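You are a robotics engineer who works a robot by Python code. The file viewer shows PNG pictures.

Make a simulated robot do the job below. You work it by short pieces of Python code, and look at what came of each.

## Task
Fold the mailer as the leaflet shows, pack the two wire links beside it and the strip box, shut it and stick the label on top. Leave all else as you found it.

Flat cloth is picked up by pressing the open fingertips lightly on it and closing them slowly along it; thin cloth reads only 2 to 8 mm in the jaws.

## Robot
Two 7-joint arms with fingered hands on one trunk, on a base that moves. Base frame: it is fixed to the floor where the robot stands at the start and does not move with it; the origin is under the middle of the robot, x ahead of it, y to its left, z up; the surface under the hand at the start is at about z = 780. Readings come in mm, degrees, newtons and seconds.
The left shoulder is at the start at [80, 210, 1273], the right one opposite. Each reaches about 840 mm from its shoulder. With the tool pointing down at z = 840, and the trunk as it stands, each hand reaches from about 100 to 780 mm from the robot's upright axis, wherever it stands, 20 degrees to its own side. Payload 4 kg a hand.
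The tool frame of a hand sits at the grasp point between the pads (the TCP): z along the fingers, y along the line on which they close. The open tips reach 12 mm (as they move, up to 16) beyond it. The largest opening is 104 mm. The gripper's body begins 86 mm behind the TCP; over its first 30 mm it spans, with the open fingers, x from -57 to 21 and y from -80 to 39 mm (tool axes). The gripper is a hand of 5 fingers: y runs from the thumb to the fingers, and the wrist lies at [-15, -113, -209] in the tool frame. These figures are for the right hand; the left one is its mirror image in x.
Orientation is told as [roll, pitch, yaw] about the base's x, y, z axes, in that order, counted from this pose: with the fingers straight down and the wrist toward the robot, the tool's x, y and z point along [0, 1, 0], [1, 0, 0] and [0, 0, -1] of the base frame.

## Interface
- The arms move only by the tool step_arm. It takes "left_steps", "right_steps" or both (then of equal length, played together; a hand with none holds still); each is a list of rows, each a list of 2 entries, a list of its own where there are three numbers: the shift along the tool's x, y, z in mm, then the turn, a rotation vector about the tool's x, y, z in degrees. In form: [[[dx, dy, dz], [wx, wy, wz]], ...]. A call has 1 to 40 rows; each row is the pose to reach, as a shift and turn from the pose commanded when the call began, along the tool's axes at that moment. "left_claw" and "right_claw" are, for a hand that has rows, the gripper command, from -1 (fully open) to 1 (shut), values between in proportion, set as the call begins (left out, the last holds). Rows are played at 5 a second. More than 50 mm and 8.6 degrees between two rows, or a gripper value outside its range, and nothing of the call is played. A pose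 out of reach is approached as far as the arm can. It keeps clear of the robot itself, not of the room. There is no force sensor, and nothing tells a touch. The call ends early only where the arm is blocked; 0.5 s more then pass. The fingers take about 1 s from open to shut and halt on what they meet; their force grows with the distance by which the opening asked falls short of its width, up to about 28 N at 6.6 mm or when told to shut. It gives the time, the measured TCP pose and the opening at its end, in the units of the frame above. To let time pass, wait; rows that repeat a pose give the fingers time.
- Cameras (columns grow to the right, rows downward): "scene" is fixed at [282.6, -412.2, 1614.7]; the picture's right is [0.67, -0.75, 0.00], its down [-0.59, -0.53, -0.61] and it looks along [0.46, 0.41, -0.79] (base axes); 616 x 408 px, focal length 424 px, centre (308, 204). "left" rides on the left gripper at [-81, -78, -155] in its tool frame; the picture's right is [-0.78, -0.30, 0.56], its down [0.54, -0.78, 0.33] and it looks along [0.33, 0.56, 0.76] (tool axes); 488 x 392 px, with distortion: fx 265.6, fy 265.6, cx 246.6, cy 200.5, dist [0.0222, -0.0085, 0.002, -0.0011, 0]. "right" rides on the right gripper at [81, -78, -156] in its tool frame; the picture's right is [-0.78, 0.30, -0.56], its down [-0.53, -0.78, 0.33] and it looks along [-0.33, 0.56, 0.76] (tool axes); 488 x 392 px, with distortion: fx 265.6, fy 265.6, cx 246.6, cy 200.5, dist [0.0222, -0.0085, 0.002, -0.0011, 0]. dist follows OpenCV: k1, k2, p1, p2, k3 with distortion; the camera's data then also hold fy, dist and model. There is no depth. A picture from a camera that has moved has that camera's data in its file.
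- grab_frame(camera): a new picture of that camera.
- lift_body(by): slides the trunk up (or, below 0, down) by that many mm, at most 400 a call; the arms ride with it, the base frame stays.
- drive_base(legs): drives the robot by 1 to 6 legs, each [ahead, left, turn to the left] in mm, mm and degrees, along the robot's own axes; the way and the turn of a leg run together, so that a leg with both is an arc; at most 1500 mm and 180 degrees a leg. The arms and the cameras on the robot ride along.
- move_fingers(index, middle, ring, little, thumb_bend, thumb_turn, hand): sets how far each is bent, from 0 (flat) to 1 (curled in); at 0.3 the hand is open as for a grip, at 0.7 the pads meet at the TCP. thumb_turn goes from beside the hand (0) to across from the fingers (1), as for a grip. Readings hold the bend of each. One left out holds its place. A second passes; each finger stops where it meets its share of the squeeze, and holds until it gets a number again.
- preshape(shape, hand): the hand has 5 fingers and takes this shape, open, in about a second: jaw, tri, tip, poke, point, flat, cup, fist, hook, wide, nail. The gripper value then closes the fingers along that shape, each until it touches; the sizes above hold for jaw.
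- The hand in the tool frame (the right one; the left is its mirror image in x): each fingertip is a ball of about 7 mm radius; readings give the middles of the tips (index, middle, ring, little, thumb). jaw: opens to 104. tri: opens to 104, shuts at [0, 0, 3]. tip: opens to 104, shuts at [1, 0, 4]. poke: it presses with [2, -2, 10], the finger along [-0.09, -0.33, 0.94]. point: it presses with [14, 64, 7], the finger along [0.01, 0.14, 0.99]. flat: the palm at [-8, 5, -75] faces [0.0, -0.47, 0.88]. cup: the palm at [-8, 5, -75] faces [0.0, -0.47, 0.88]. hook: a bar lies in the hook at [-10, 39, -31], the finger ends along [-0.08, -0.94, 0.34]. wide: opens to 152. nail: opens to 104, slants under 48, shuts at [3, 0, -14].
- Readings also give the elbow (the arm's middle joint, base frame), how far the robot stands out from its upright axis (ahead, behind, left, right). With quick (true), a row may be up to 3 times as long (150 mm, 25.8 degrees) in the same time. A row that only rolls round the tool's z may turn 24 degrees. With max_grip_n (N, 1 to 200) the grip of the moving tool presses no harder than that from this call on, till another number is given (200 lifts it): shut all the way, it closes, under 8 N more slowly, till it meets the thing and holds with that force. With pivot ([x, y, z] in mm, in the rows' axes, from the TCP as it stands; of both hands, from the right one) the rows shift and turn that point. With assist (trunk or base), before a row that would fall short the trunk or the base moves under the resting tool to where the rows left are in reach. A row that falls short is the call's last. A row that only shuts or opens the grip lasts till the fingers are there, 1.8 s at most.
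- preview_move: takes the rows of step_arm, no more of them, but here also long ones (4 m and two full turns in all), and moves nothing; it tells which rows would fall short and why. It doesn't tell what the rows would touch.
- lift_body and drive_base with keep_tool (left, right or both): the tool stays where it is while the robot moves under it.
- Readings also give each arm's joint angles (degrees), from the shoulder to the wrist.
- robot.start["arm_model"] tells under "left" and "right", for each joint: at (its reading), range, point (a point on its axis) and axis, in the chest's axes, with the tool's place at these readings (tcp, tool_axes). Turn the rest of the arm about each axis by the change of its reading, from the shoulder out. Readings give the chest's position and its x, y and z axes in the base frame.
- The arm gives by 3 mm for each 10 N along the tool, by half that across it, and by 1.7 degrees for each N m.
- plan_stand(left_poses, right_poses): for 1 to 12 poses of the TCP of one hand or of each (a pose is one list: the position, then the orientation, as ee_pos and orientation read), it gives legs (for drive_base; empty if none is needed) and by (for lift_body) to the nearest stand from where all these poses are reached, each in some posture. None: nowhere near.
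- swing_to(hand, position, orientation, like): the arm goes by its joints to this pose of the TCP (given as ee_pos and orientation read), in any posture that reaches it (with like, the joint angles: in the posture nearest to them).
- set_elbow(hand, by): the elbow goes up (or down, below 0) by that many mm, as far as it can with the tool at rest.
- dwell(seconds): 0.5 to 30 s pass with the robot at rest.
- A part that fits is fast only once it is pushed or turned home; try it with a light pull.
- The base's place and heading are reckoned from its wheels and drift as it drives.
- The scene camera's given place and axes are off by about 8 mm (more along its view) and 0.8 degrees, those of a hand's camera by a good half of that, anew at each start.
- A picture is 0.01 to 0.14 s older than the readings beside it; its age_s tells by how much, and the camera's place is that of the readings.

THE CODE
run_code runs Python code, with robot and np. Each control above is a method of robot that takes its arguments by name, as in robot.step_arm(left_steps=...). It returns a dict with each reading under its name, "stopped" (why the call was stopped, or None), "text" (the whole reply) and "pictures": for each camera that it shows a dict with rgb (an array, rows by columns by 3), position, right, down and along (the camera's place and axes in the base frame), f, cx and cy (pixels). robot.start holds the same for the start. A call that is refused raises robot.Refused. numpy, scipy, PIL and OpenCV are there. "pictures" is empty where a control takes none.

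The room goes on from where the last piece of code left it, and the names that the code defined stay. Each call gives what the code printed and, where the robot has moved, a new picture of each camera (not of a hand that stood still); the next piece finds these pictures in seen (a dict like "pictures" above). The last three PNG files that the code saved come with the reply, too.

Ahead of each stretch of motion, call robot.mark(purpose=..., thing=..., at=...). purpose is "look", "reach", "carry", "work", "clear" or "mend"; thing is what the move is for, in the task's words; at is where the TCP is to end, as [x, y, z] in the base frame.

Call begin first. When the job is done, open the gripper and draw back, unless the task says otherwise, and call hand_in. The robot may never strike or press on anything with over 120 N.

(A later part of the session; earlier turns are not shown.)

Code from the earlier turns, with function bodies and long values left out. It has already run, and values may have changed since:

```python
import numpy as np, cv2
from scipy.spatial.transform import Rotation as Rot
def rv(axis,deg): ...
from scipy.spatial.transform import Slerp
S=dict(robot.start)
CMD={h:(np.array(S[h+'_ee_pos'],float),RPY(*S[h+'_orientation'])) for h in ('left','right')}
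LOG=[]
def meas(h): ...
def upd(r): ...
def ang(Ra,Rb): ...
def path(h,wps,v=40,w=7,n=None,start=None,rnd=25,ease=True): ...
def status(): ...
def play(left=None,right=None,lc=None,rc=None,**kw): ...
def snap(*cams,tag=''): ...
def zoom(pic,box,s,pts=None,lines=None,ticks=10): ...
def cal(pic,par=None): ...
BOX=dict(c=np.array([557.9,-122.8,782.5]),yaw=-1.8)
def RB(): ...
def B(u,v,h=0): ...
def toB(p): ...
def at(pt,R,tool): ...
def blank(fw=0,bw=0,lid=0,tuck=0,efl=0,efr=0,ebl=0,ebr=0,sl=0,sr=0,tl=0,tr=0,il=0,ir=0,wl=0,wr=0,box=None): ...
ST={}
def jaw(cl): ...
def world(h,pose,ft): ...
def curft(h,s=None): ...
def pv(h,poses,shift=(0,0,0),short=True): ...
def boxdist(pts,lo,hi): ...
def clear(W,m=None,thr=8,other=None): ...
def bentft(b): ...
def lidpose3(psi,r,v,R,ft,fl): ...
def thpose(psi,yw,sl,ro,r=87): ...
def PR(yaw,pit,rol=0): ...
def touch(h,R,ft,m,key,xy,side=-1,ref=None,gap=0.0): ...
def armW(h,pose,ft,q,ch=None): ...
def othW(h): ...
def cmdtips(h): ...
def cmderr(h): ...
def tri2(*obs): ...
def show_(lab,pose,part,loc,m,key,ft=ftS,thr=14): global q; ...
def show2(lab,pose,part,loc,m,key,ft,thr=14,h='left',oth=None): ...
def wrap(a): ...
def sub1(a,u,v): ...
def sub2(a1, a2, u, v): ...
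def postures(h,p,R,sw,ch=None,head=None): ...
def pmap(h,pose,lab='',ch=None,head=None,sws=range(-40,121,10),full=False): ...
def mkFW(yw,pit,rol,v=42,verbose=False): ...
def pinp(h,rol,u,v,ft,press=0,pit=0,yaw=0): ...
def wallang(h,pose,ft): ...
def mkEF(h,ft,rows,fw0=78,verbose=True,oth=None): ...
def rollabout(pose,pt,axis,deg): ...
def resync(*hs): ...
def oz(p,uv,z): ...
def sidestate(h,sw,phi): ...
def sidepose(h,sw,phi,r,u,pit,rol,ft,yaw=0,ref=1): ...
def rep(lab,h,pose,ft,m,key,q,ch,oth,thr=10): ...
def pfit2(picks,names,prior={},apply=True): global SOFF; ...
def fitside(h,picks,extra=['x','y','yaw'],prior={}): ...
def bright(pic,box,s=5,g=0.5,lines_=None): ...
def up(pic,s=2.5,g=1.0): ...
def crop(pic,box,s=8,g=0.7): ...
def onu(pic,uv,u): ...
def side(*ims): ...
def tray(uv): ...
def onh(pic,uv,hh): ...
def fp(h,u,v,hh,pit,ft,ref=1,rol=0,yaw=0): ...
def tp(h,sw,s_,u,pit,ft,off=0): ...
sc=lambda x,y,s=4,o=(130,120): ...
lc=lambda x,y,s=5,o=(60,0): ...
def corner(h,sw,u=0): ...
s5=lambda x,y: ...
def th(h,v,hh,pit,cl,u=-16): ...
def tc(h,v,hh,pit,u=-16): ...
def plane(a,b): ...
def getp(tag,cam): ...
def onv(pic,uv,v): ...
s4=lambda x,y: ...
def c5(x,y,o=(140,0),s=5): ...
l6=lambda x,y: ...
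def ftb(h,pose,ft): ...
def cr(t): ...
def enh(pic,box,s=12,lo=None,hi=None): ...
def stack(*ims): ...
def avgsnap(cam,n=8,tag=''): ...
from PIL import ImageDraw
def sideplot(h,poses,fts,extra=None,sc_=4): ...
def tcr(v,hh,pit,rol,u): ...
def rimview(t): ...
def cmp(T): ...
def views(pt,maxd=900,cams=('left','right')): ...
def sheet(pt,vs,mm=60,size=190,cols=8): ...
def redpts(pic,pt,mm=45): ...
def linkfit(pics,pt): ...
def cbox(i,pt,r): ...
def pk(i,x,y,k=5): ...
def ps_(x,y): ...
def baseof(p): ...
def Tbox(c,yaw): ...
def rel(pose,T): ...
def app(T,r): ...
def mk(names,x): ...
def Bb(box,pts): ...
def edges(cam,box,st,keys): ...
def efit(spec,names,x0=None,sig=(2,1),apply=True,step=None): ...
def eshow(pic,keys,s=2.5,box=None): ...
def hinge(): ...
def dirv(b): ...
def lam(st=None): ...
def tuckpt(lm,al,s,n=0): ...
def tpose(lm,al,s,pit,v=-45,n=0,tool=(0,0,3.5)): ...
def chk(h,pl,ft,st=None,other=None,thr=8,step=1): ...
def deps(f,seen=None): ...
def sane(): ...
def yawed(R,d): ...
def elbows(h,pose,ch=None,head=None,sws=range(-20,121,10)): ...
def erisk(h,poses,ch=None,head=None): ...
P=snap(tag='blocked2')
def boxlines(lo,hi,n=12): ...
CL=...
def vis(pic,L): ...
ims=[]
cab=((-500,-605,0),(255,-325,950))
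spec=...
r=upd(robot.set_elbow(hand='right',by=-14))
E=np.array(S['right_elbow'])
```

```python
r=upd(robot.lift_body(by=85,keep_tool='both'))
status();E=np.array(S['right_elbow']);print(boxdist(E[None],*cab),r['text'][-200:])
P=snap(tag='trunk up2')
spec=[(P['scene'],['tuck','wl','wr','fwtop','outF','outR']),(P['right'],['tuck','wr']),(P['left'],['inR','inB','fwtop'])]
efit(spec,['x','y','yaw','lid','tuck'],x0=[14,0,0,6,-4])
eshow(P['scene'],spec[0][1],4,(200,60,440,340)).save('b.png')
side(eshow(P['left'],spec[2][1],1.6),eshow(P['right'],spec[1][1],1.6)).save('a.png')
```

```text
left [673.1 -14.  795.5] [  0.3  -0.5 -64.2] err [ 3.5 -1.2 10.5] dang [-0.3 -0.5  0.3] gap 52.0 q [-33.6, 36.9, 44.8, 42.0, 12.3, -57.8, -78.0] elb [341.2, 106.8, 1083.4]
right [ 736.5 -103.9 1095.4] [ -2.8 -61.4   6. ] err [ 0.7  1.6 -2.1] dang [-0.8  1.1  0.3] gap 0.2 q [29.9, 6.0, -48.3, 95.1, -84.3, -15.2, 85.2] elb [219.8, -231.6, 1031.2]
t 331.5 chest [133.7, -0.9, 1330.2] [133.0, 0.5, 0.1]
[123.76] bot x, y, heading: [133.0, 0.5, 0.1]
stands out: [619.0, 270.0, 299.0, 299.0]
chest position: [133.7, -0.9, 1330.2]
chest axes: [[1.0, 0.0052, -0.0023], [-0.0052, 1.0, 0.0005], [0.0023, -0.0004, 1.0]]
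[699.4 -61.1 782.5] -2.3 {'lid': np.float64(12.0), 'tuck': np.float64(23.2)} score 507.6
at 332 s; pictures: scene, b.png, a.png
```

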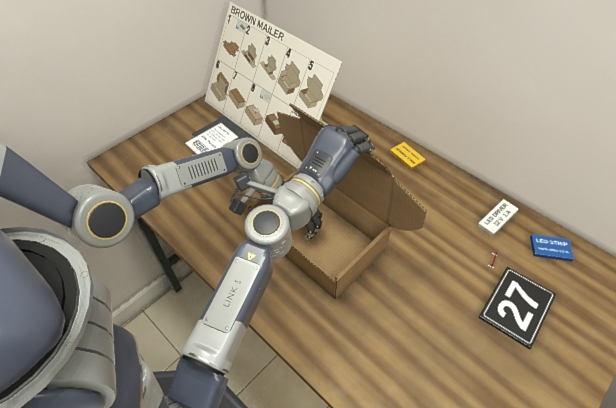

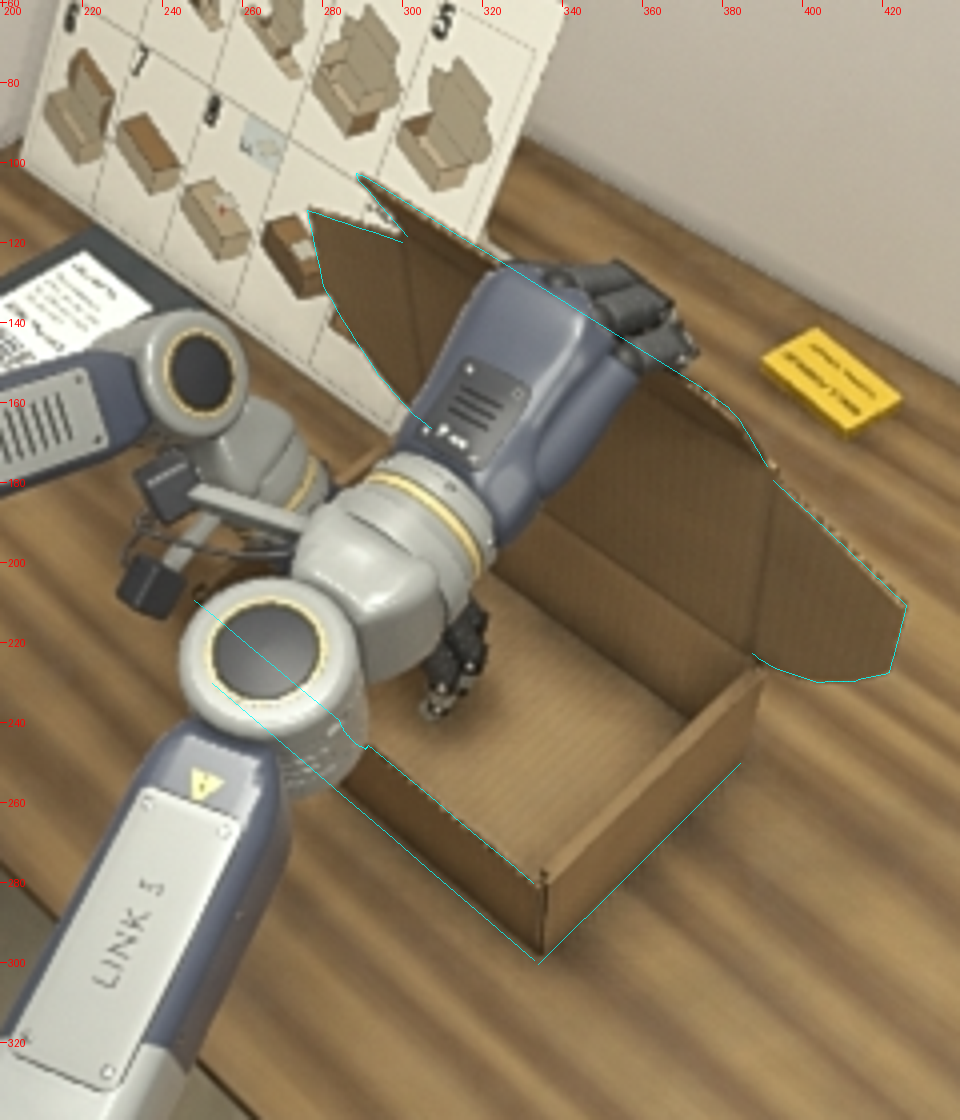

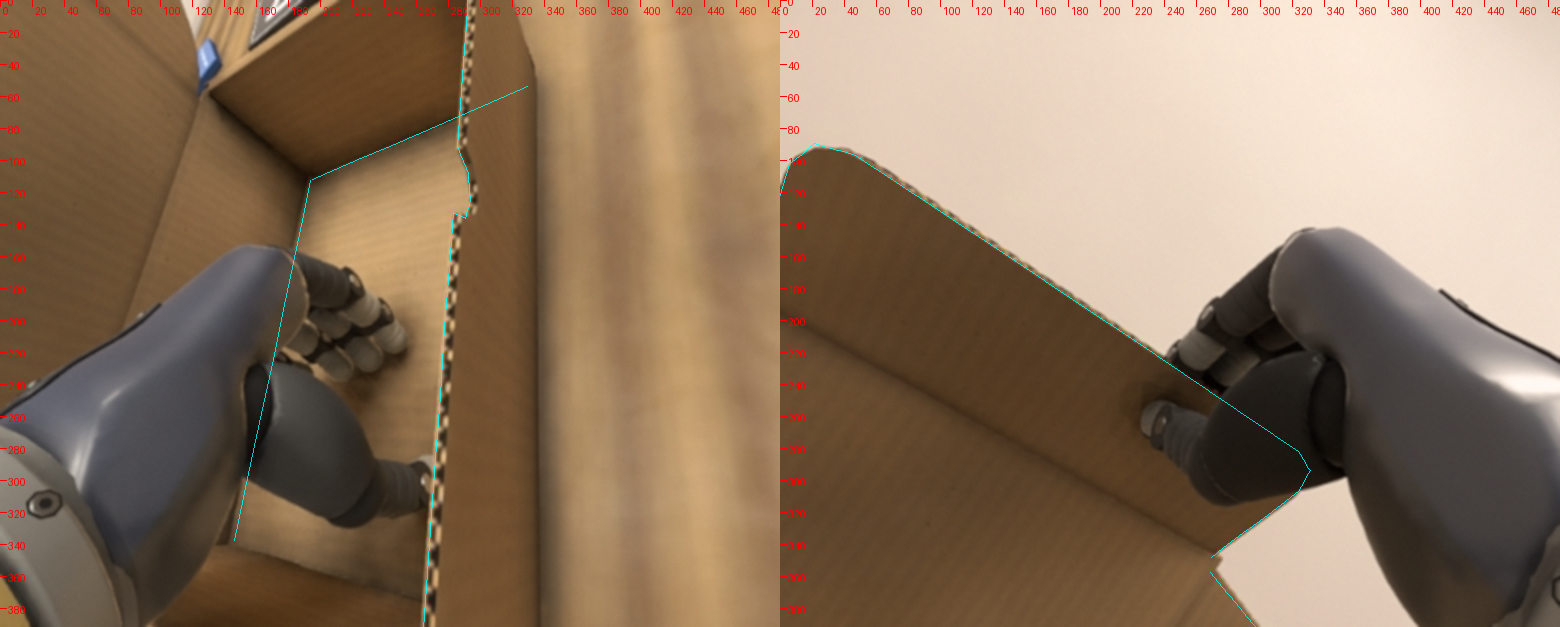

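```python
def resync2(*hs):
    for h in hs or ('left','right'):
        key=h+' fingertips at the last pose, as now bent (base frame)'
        f=np.array(S[h+'_fingertips'])
        g=lambda d:np.array(robot.preview_move(**{h+'_steps':[[d,[0,0,0]]]})[key]).mean(0)
        c=g([0,0,0]);z=(c-g([0,0,-150]))/150;y=(c-g([0,-150,0]))/150
        M=np.array([np.cross(y,z),y,z]).T;u_,_,vt=np.linalg.svd(M);R=u_@vt
        p=c-R@f.mean(0);print(h,np.round(p-meas(h)[0],1),round(ang(R,meas(h)[1]),2),np.round([np.linalg.norm(y),np.linalg.norm(z)],3))
        CMD[h]=(p,R)
resync2()
sane();lm0=lam();pr,Rr=meas('right');q=toB(pr+Rr@np.array([0,-3,3.5]))
Cq=tuckpt(lm0,0,0);print(lm0,q,np.linalg.norm(q[[0,2]]-Cq),np.degrees(np.arctan2(-(q[0]-Cq[0]),q[2]-Cq[1]))-lm0)
vT=toB(pr)[1]
arc2=[(4,36,65),(2,50,67),(0,65,70),(0,85,74)]
poses=[tpose(l_,al,65,p,v=vT) for l_,al,p in arc2]
pinL=(meas('left')[0]+[10,0,0],CMD['left'][1]);pinL[0][2]=785.3
WL=world('left',(pinL[0]+[0,0,10],pinL[1]),curft('left'))
for (l_,al,p),ps in zip(arc2,poses): print(np.round(ps[0]),clear(world('right',ps,jaw(0.95)),blank(**dict(ST,lid=l_+4.6,tuck=al)),3,WL))
print(erisk('right',poses),pv('right',poses),pv('left',[pinL]))
```

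```text
left [0.2 0.4 1.1] 0.14 [1. 1.]
right [-1.6 -0.5  2.9] 0.52 [1. 1.]
7.474615402995559 [ 40.43 -41.26 308.59] 62.01078783223722 22.346345287449616
[ 734. -104. 1090.] index-tuck -1, middle-tuck -1, ring-tuck -1, little-tuck -4, thumb-tuck -1
[ 731. -104. 1080.] index-tuck -0, middle-tuck -0, ring-tuck -0, little-tuck -1, thumb-tuck -1
[ 729. -104. 1067.] index-tuck -0, middle-tuck -0, ring-tuck 1, little-tuck 1, thumb-tuck -0
[ 723. -103. 1045.] index-tuck -0, middle-tuck -0, ring-tuck 1, thumb-tuck -1
(99, 'cabinet', 20, [245.0, -278.0, 1040.0]) every row is in reach every row is in reach
at 332 s; pictures: scene
```

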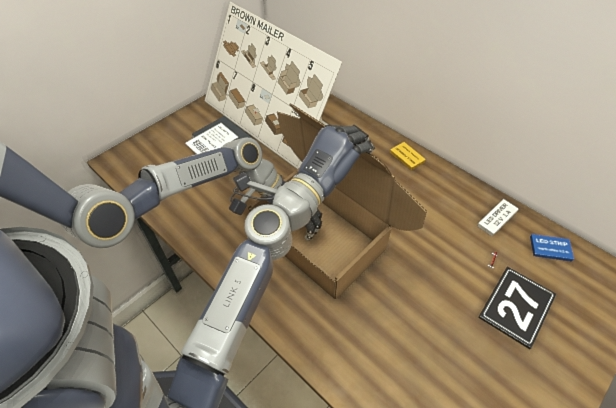

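```python
poses=[tpose(l_,al,63,p,v=vT) for l_,al,p in arc2]
robot.mark(purpose='work',thing='fold the mailer tuck flap',at=[float(x) for x in poses[-1][0]])
plL=path('left',[(pinL[0]+[0,0,11],pinL[1]),pinL],v=10,ease=False,rnd=0)
plR=[CMD['right']]*len(plL)+path('right',poses,v=7,w=4,rnd=0,ease=False)
print(len(plL),len(plR))
ok=play(left=plL,right=plR)
status()
P=snap(tag='tuck85')
ST.update(tuck=83,lid=5)
spec=[(P['scene'],['tuck','wl','wr','fwtop','outF','outR']),(P['right'],['wr','lid']),(P['left'],['inR','inB','fwtop'])]
efit(spec,['x','y','yaw','lid','tuck'])
eshow(P['scene'],spec[0][1],4,(200,60,440,340)).save('b.png')
side(eshow(P['left'],spec[2][1],1.6),eshow(P['right'],spec[1][1]+['tuck'],1.6)).save('a.png')
```

```text
3 11
left [685.4 -15.6 795. ] [  0.5  -0.2 -64.1] err [ 2.3 -1.6  9.7] dang [ 0.3 -0.2  0.1] gap 51.3 q [-30.5, 39.9, 43.8, 36.0, 10.9, -55.3, -78.5] elb [361.0, 105.7, 1089.3]
right [ 724.  -104.2 1051.1] [ -0.7 -74.7  -1.4] err [-0.7 -0.8  5.9] dang [-0.2 -0.7  0.2] gap 0.2 q [32.6, 6.1, -57.9, 76.1, -135.7, -41.5, 138.0] elb [218.5, -236.9, 1030.6]
t 334.3 chest [130.3, -1.0, 1331.3] [133.0, 0.5, 0.1]
[700.9 -61.3 782.5] -3.0 {'lid': np.float64(7.1), 'tuck': np.float64(82.5)} score 514.9
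at 334 s; pictures: scene, right, left, b.png, a.png
```

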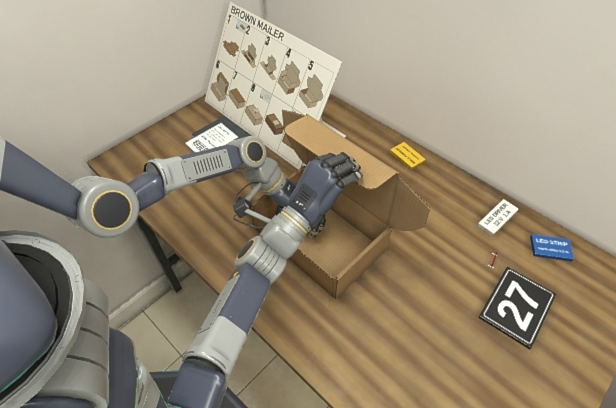

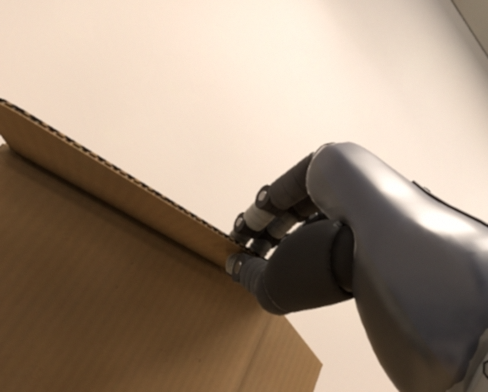

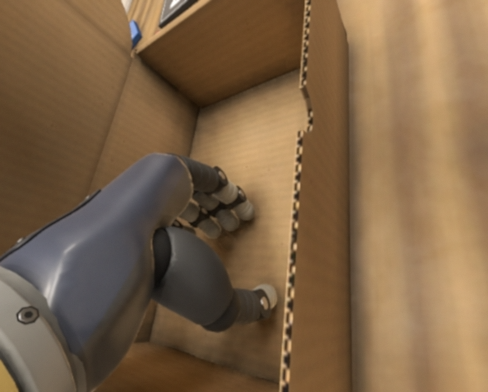

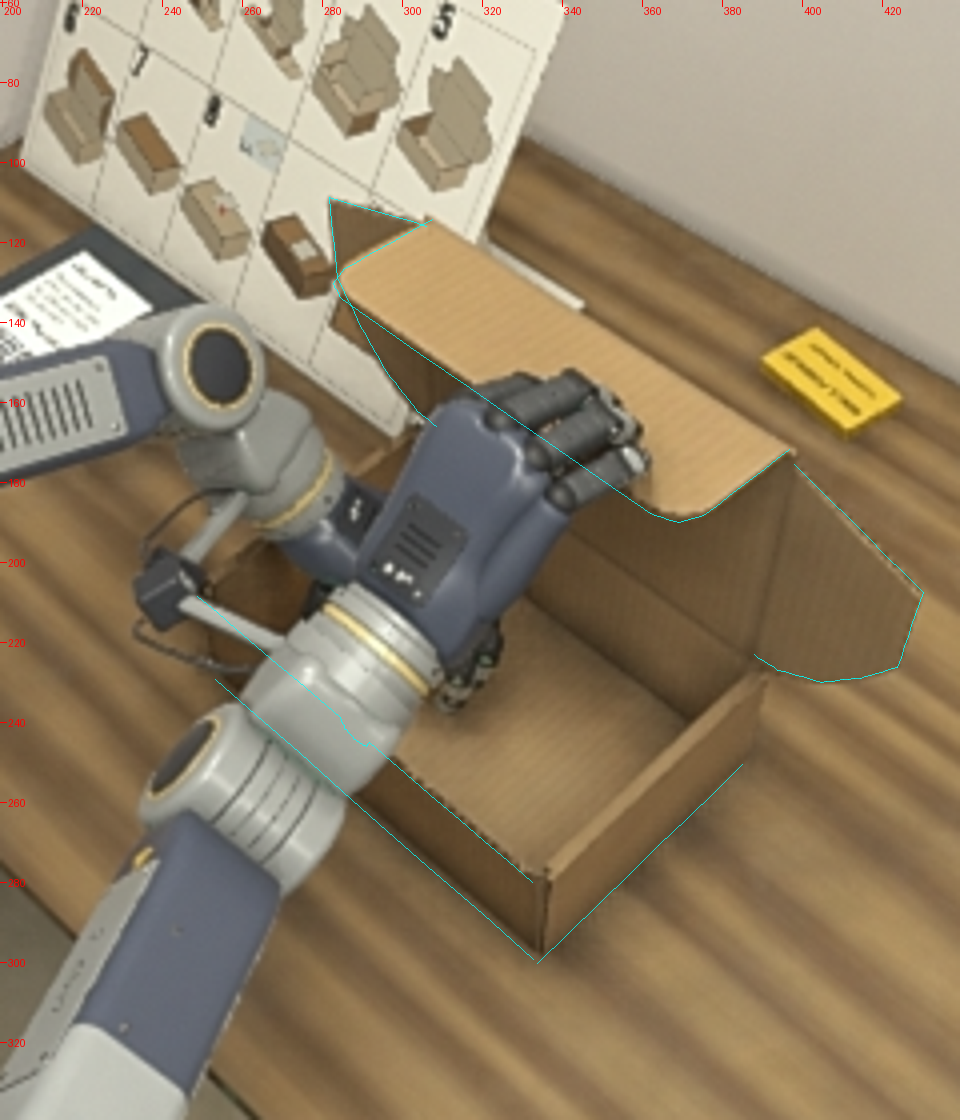

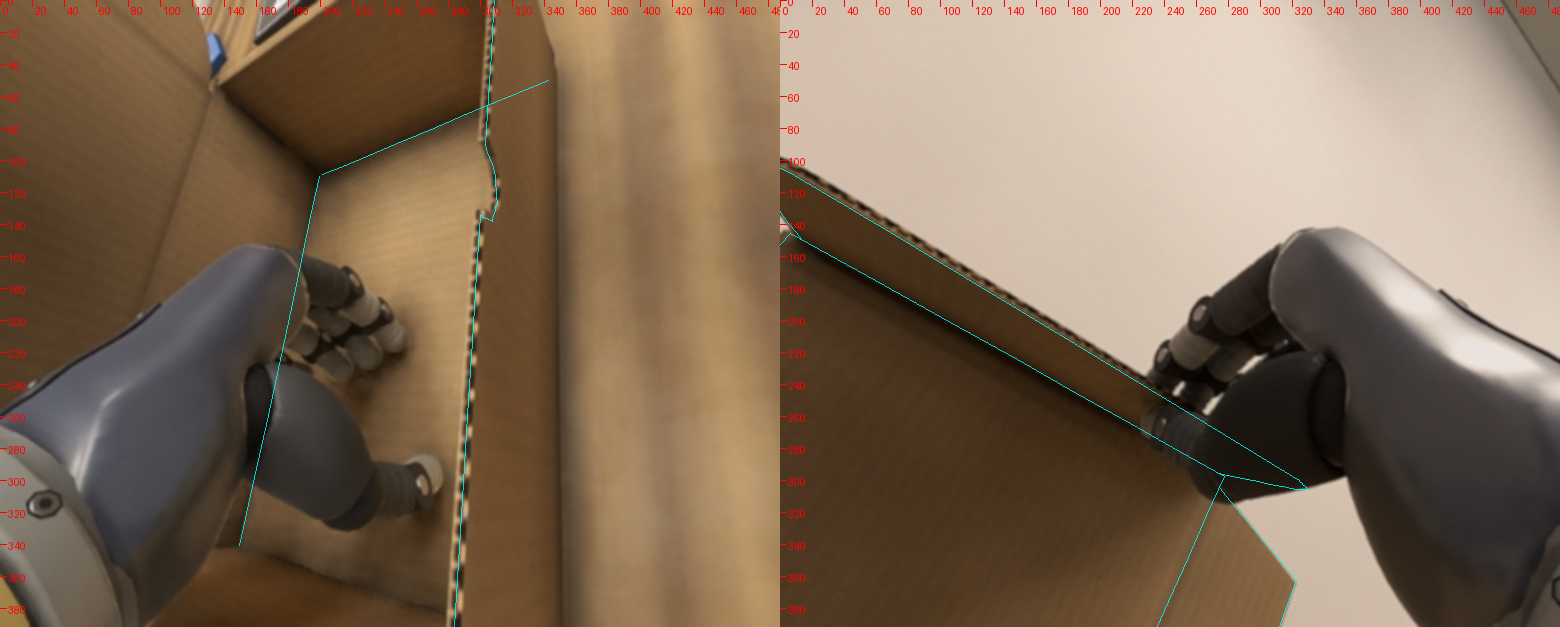

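```python
def ZY(z,y):
    z=np.array(z,float);z/=np.linalg.norm(z);y=np.array(y,float);y-=z*(y@z);y/=np.linalg.norm(y)
    return rv([0,0,1],BOX['yaw'])@np.array([np.cross(y,z),y,z]).T
stR=dict(ST,tuck=40,lid=0,wr=0)
m=blank(**stR)
for k in ('wr','wl'):
    M=m['_'+k];print(k,np.round(M[:3,:3].T,2).tolist(),np.round(toB(M[:3,3])),np.round((np.linalg.inv(M)@np.c_[m[k],np.ones(len(m[k]))].T).T[:,:2]).tolist())
def wingpose(h,al,R,s,d,ft,st=None,gap=0):
    key='wr' if h=='right' else 'wl';m=blank(**dict(st or ST,**{key:al}));M=m['_'+key]
    poly=m[key];o=poly[0];es=poly[6]-poly[0];es/=np.linalg.norm(es);ed=poly[5]-o;ed-=es*(ed@es);ed/=np.linalg.norm(ed)
    pt=o+es*(s-2)+ed*d;xy=(np.linalg.inv(M)@np.r_[pt,1])[:2]
    return touch(h,R,ft,m,key,xy,side=-1,gap=gap)+(m,)
WL=world('left',meas('left'),curft('left'))
ftW=jaw(0)
for al in (0,20,45,70,90,110,125,140):
    k=al/140
    R=ZY((0.30+0.25*k,0.85,-0.40),(1,-0.3,0))
    ps,who,loc,m=wingpose('right',al,R,72,54,ftW,stR)
    print(al,np.round(toB(ps[0])),who,np.round(loc),'|',clear(world('right',ps,ftW),m,8,WL))
    if al in (0,140): pmap('right',ps,str(al))
```

```text
wr [[0.08, -0.0, 1.0], [0.05, 1.0, 0.0], [-1.0, 0.05, 0.08]] [  93. -121.   88.] [[2.0, 0.0], [4.0, -16.0], [20.0, -42.0], [45.0, -62.0], [73.0, -79.0], [135.0, -79.0], [161.0, 0.0], [2.0, 0.0]]
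wl [[0.08, -0.0, 1.0], [0.05, 1.0, 0.0], [-1.0, 0.05, 0.08]] [ 93. 121.  88.] [[2.0, 0.0], [4.0, 16.0], [20.0, 42.0], [45.0, 62.0], [73.0, 79.0], [135.0, 79.0], [161.0, 0.0], [2.0, 0.0]]
0 [ 156. -170.  148.] thumb [ 80. -73.   0.] | thumb-wr -14
0 [ 847. -239.  931.]
    q2q6 +- sw [-40, -30, -20, -10, 0, 10, 20, 30, 40, 50, 100, 110, 120] best 110 [32, 64, -124, 19, -141, -40, -50] [430, -346, 1181]
    q2q6 ++ sw [-40, -30, -20, -10, 0, 10, 20, 30, 40, 50, 60, 70, 80, 90, 100, 110, 120] best 110 [32, 64, -124, 19, 39, 40, 130] [430, -346, 1181]
20 [ 127. -195.  150.] thumb [ 71. -81. -11.] | thumb-wr 0
45 [  72. -195.  154.] thumb [ 59. -81.  -1.] | thumb-wr 0
70 [  19. -139.  158.] index [ 72. -54.  -9.] | index-wr 0, middle-wr 5
90 [  13. -120.  158.] index [ 72. -54.  -8.] | index-wr -0, middle-wr 6
110 [  14. -100.  157.] index [ 72. -54.  -8.] | index-wr -0, middle-wr 6
125 [ 19. -86. 157.] index [ 72. -54.  -9.] | index-wr 0, middle-wr 5
140 [ 27. -74. 156.] index [ 72. -54.  -8.] | index-wr 0, middle-wr 4
140 [ 724. -136.  938.]
    q2q6 +- sw [-40, -30, -20, -10, 0, 10, 20, 30, 40, 50, 60, 70, 80, 90, 100, 110, 120] best 0 [3, 5, 2, 73, 82, -21, -15] [217, -211, 1031]
    q2q6 ++ sw [-40, -30, -20, -10, 0, 10, 20, 30, 40, 50, 60, 70, 80, 90, 100, 110, 120] best 60 [69, 42, -112, 78, 96, 16, 23] [275, -384, 1096]
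    q2q6 -- sw [10, 20, 30, 40] best 20 [-100, -9, 90, 77, 96, -9, -16] [220, -278, 1039]
    q2q6 -+ sw [10, 20, 30, 40] best 20 [-100, -9, 90, 77, -84, 9, 164] [220, -278, 1039]
at 334 s; pictures: none, as the robot has not moved
```

```python
def wpose(h,al,R,s,d,ft,st=None,off=8.5,ref=0):
    key='wr' if h=='right' else 'wl';sg=-1 if h=='right' else 1
    m=blank(**dict(st or ST,**{key:al}));M=m['_'+key]
    pt=(M@np.array([s,sg*d,-off,1]))[:3]
    return at(pt,R,ft[ref]*[-sg,1,1]),m
def RW(al,sg=1):
    k=min(al,140)/140
    return ZY((0.28+0.22*k,sg*0.85,-0.38),(1,-sg*0.3,0))
for al in (0,20,45,70,90,110,125,140):
    ps,m=wpose('right',al,RW(al),64,52,ftW,stR)
    print(al,np.round(toB(ps[0])),clear(world('right',ps,ftW),m,8,WL))
# release and way round
lm0=0
r1=tpose(0,60,63,68,v=vT);r2=tpose(-2,42,63,62,v=vT)
g0,_=wpose('right',0,RW(0),64,52,ftW,stR,off=16)
g1=(g0[0]+RB()@np.array([-8,-50,22]),g0[1])
w1=tpose(-4,40,112,60,v=vT-12)
w2=(B(10,-165,290),Slerp([0,1],Rot.from_matrix([w1[1],g1[1]]))(0.55).as_matrix())
plA=path('right',[r1,r2],v=10,w=5,rnd=0)
plB=path('right',[w1,w2,g1,g0],v=35,w=8,rnd=25,start=r2)
print(len(plA),len(plB),ang(r2[1],g0[1]))
chk('right',plB,jaw(0),st=stR,other=WL,thr=8)
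print(erisk('right',plB[::2]),pv('right',plA+plB))
```

```text
0 [  74. -168.  147.] index-wr 0, middle-wr -1, ring-wr 5
20 [  56. -167.  148.] index-wr 0, middle-wr 2
45 [  35. -157.  149.] index-wr -0, middle-wr 4
70 [  20. -139.  150.] index-wr 0, middle-wr 5
90 [  14. -121.  150.] index-wr 0, middle-wr 6
110 [  15. -102.  150.] index-wr 0, middle-wr 5
125 [ 19. -88. 149.] index-wr -0, middle-wr 5
140 [ 27. -76. 148.] index-wr -0, middle-wr 4
7 16 82.3218792292678
13 [  74. -208.  166.] index-wr 5
14 [  78. -189.  156.] index-wr 3, middle-wr 6
15 [  81. -168.  146.] index-wr 6, middle-wr 7
(96, 'cabinet', 20, [209.0, -297.0, 1044.0]) every row is in reach
at 334 s; pictures: scene
```

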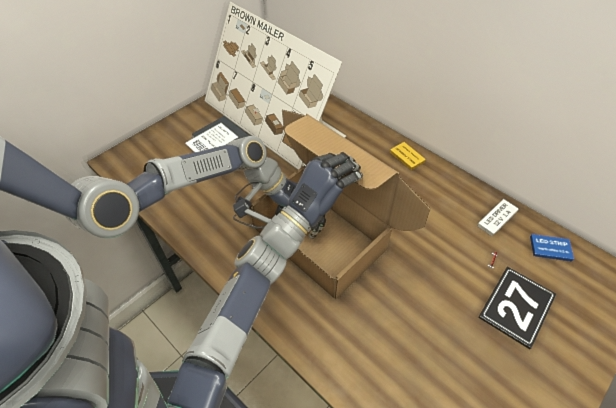

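```python
sane()
g0,_=wpose('right',0,RW(0),64,52,ftW,stR,off=20)
g1=(g0[0]+RB()@np.array([-2,-52,20]),g0[1])
plB=path('right',[w1,w2,g1,g0],v=35,w=8,rnd=22,start=r2)
chk('right',plB,jaw(0),st=stR,other=WL,thr=8)
robot.mark(purpose='clear',thing='mailer tuck flap',at=[float(x) for x in r2[0]])
ok=play(right=plA)
if ok:
    robot.mark(purpose='reach',thing='mailer right lid wing',at=[float(x) for x in g0[0]])
    ok=play(right=[plA[-1]]+plB,rc=0)
status()
P=snap(tag='at wr')
ST.update(tuck=42,lid=3,wr=0)
spec=[(P['scene'],['tuck','wl','wr','fwtop','outF','outR']),(P['right'],['wr','lid','tuck']),(P['left'],['inR','inB','fwtop'])]
efit(spec,['x','y','yaw','lid','tuck'],sig=(3,2,1))
eshow(P['scene'],spec[0][1],4,(200,60,440,340)).save('b.png')
side(eshow(P['left'],spec[2][1],1.6),eshow(P['right'],spec[1][1],1.6)).save('a.png')
```

```text
11 [  63. -205.  200.] index-wr 4
15 [  85. -168.  146.] index-wr 8
left [687.6 -16.5 794.7] [  0.5  -0.3 -64.1] err [ 4.5 -2.5  9.4] dang [ 0.2 -0.2  0.1] gap 52.2 q [-30.6, 39.9, 43.8, 36.2, 11.1, -55.3, -78.8] elb [361.9, 104.8, 1090.5]
right [ 777.1 -233.9  927.8] [ 67.2  -0.8 -21.2] err [-0.   0.1 -0.7] dang [ 0.1 -0.3 -0.2] gap 52.1 q [40.1, 31.0, -34.6, 45.7, 100.4, -41.9, -21.3] elb [311.9, -309.3, 1063.1]
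t 342.6 chest [132.4, -1.8, 1330.2] [133.0, 0.5, 0.1]
[702.2 -61.7 782.5] -2.9 {'lid': np.float64(3.1), 'tuck': np.float64(45.5)} score 543.6
at 343 s; pictures: scene, right, b.png, a.png
```

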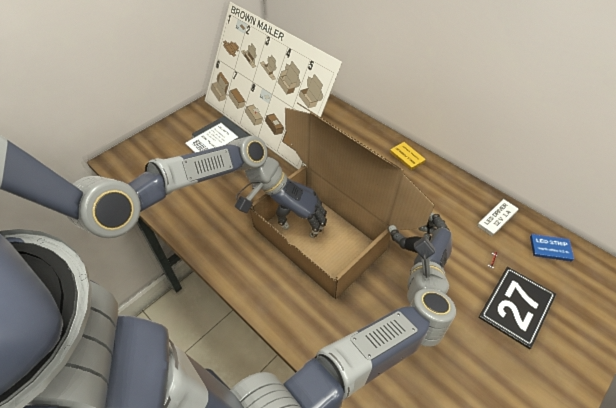

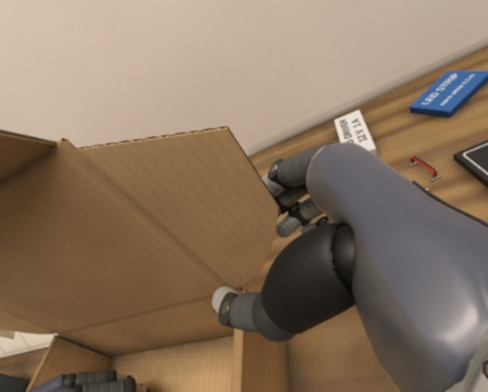

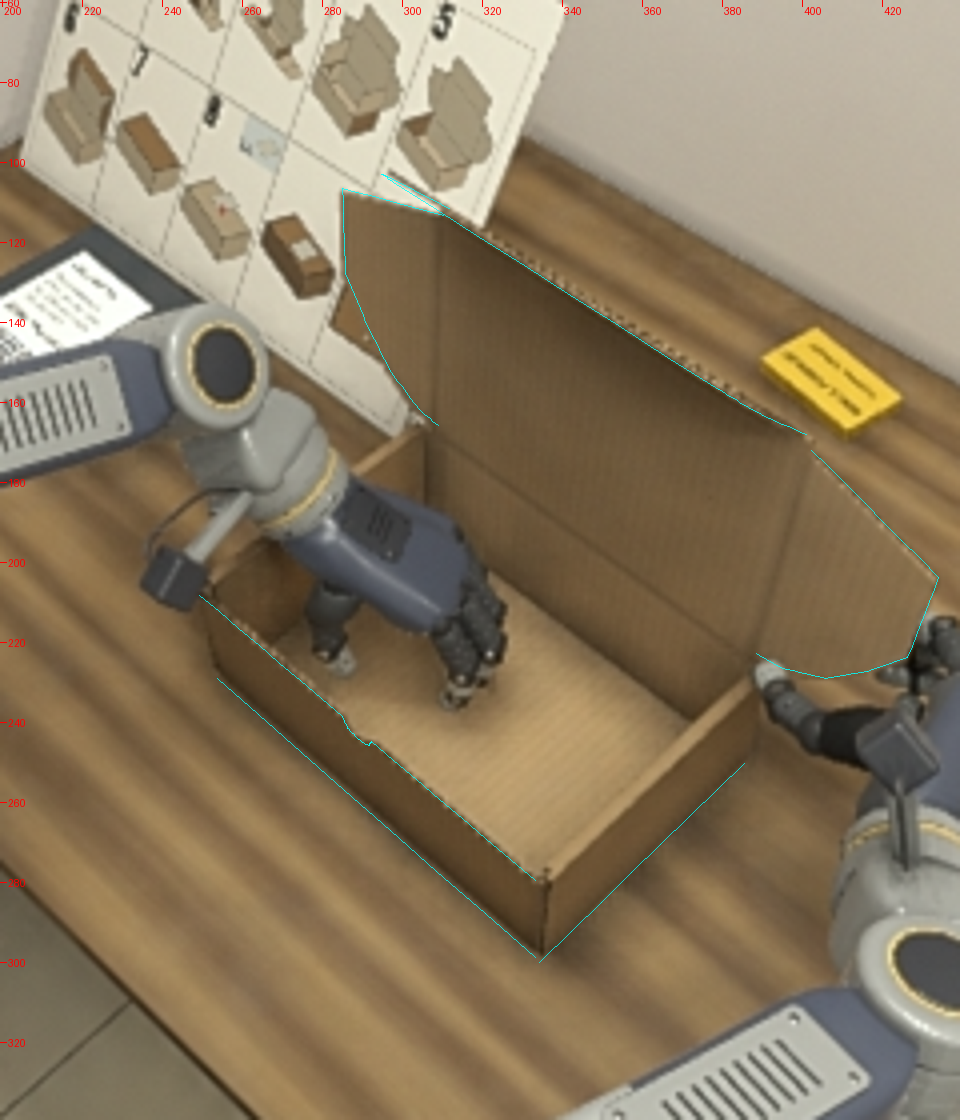

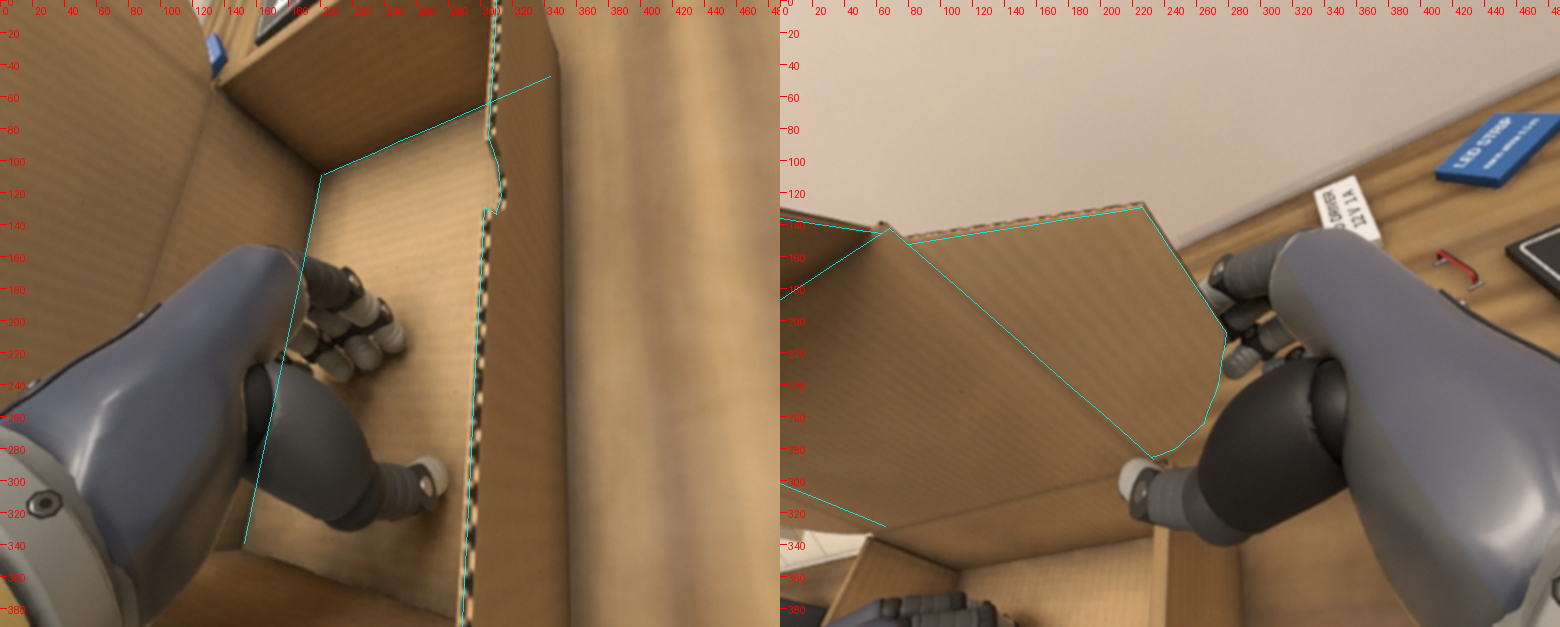

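```python
sane();stW=dict(ST,lid=5)
WL=world('left',meas('left'),curft('left'))
poses=[wpose('right',al,RW(al),64,52,ftW,stW)[0] for al in (0,15,30,45,60,75,90)]
pl=path('right',poses,v=9,w=5,rnd=0,ease=False)
print(len(pl),erisk('right',poses))
robot.mark(purpose='work',thing='fold the mailer right lid wing',at=[float(x) for x in wpose('right',135,RW(135),64,52,ftW,stW)[0][0]])
ok=play(right=pl)
status();print(curft('right'))
P=snap(tag='wr90')
ST.update(wr=85,lid=7)
spec=[(P['scene'],['tuck','wl','wr','fwtop','outF','outR']),(P['right'],['wr','tuck']),(P['left'],['inR','inB','fwtop','wr'])]
efit(spec,['x','y','yaw','lid','wr'],sig=(3,2,1))
eshow(P['scene'],spec[0][1],4,(200,60,440,340)).save('b.png')
side(eshow(P['left'],spec[2][1],1.6),eshow(P['right'],spec[1][1],1.6)).save('a.png')
```

```text
12 (96, 'cabinet', 20, [232.0, -286.0, 1040.0])
left [686.7 -16.  794.5] [  0.4  -0.4 -64. ] err [ 3.6 -2.   9.2] dang [ 0.  -0.2  0.2] gap 51.8 q [-30.4, 39.9, 43.9, 36.1, 11.2, -55.3, -78.8] elb [357.8, 108.5, 1090.0]
right [ 703.7 -186.5  927.9] [ 68.   -3.2 -28.7] err [-1.1 -3.6 -0.2] dang [-0.   0.2 -0.8] gap 52.2 q [52.5, 7.2, -39.7, 72.0, 85.6, -34.2, -15.8] elb [215.4, -238.8, 1029.4]
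t 345.4 chest [131.9, -3.2, 1331.1] [133.0, 0.5, 0.1]
[[  5.5  34.8   4.2]
 [-10.1  32.    3.8]
 [-28.1  32.4   1. ]
 [-42.5  35.7 -12.7]
 [  0.  -34.1   3.6]]
[699.9 -61.2 782.5] -2.8 {'lid': np.float64(10.7), 'wr': np.float64(87.8)} score 525.2
at 345 s; pictures: scene, right, b.png, a.png
```

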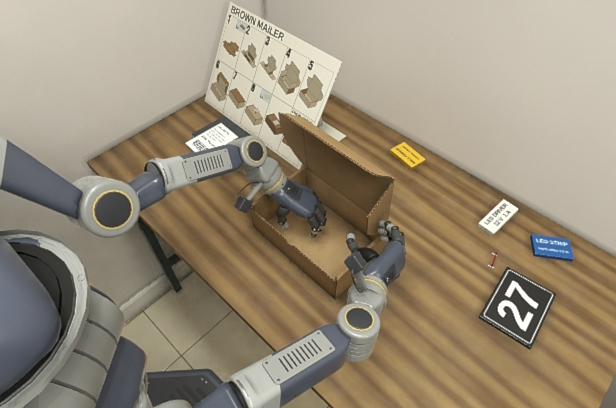

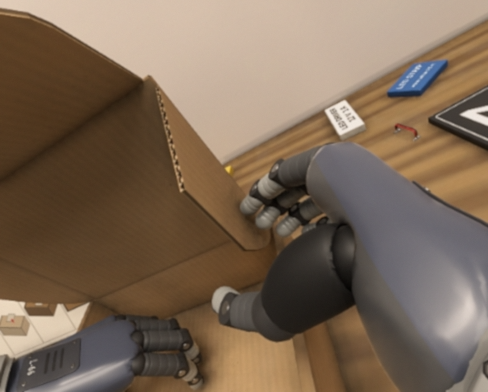

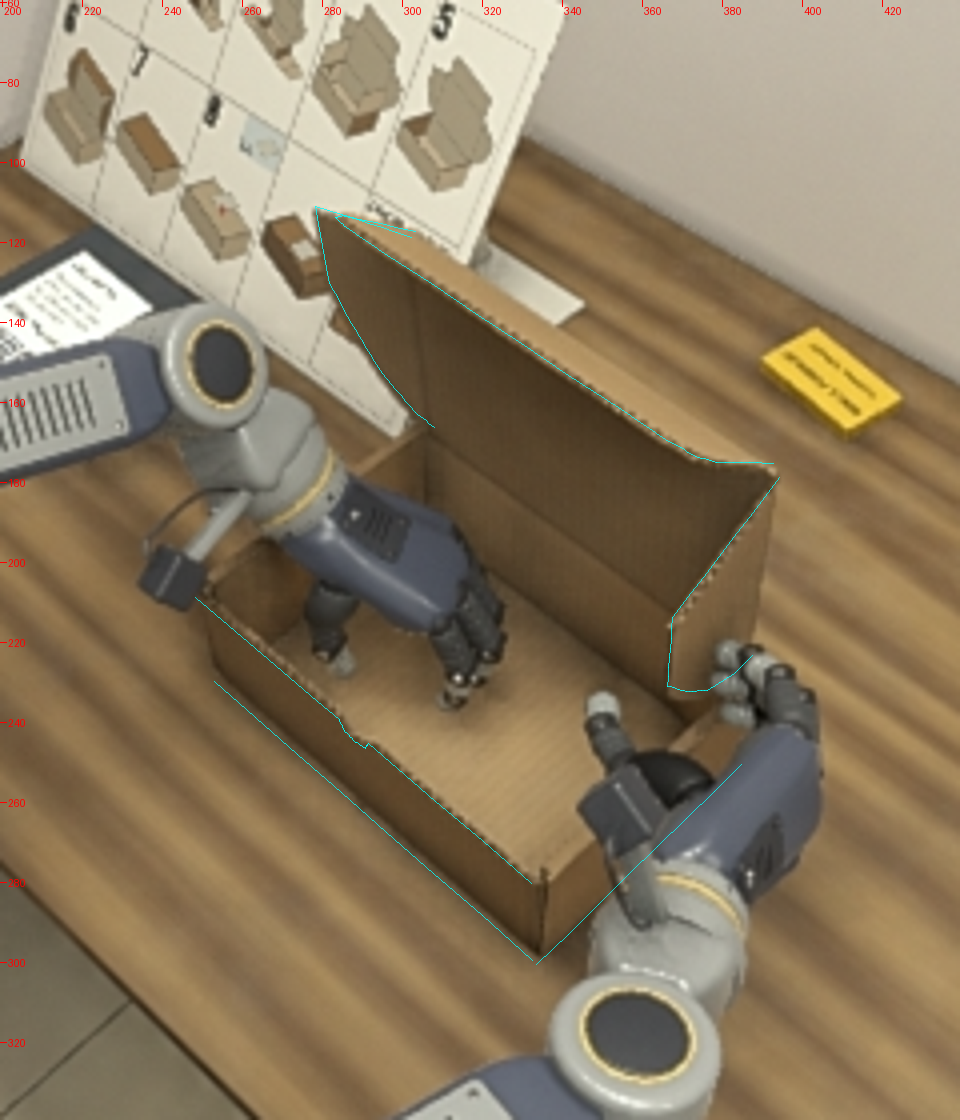

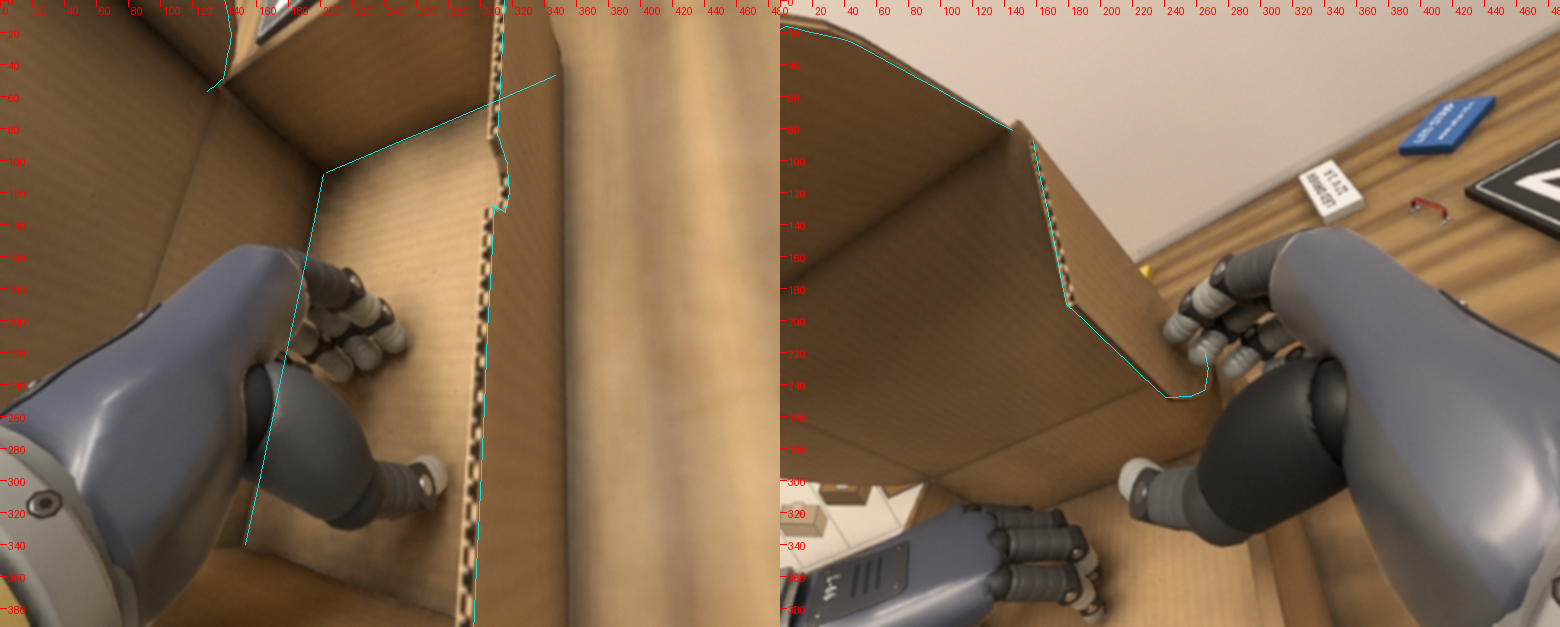

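```python
sane();stW=dict(ST,lid=6)
poses=[wpose('right',al,RW(al),64,54,ftW,stW)[0] for al in (105,120,130,138)]
pl=path('right',poses,v=9,w=5,rnd=0,ease=False)
for al,ps in zip((105,120,130,138),poses): print(clear(world('right',ps,ftW),blank(**dict(stW,wr=al)),5,WL))
ok=play(right=pl)
status();print(curft('right')[0])
P=snap(tag='wr138')
ST.update(wr=132,lid=5)
spec=[(P['scene'],['tuck','wl','wr','fwtop','outF','outR']),(P['right'],['wr','tuck']),(P['left'],['inR','inB','fwtop','wr'])]
efit(spec,['x','y','yaw','lid','wr'],sig=(3,2,1))
eshow(P['scene'],spec[0][1],4,(200,60,440,340)).save('b.png')
side(eshow(P['left'],spec[2][1],1.6),eshow(P['right'],spec[1][1],1.6)).save('a.png')
```

```text
index-wr -0
index-wr 0
index-wr -0
index-wr 0
left [687.  -15.6 794.7] [  0.7  -0.1 -63.8] err [ 3.9 -1.6  9.4] dang [ 0.4 -0.3  0.4] gap 52.4 q [-30.5, 40.0, 43.7, 36.0, 10.7, -55.2, -78.3] elb [360.4, 104.6, 1090.2]
right [ 712.8 -137.2  925.1] [ 68.9  -4.9 -31.6] err [-1.3  0.9 -1.5] dang [-0.1 -0.3 -0.3] gap 51.6 q [45.6, 5.1, -42.5, 72.3, 91.6, -21.5, -20.4] elb [210.3, -227.6, 1031.0]
t 347.1 chest [131.6, -2.7, 1331.1] [133.0, 0.5, 0.1]
[ 6.  31.1  3.7]
[702.7 -62.4 782.5] -2.6 {'lid': np.float64(-1.1), 'wr': np.float64(132.7)} score 557.5
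at 347 s; pictures: scene, right, b.png, a.png
```

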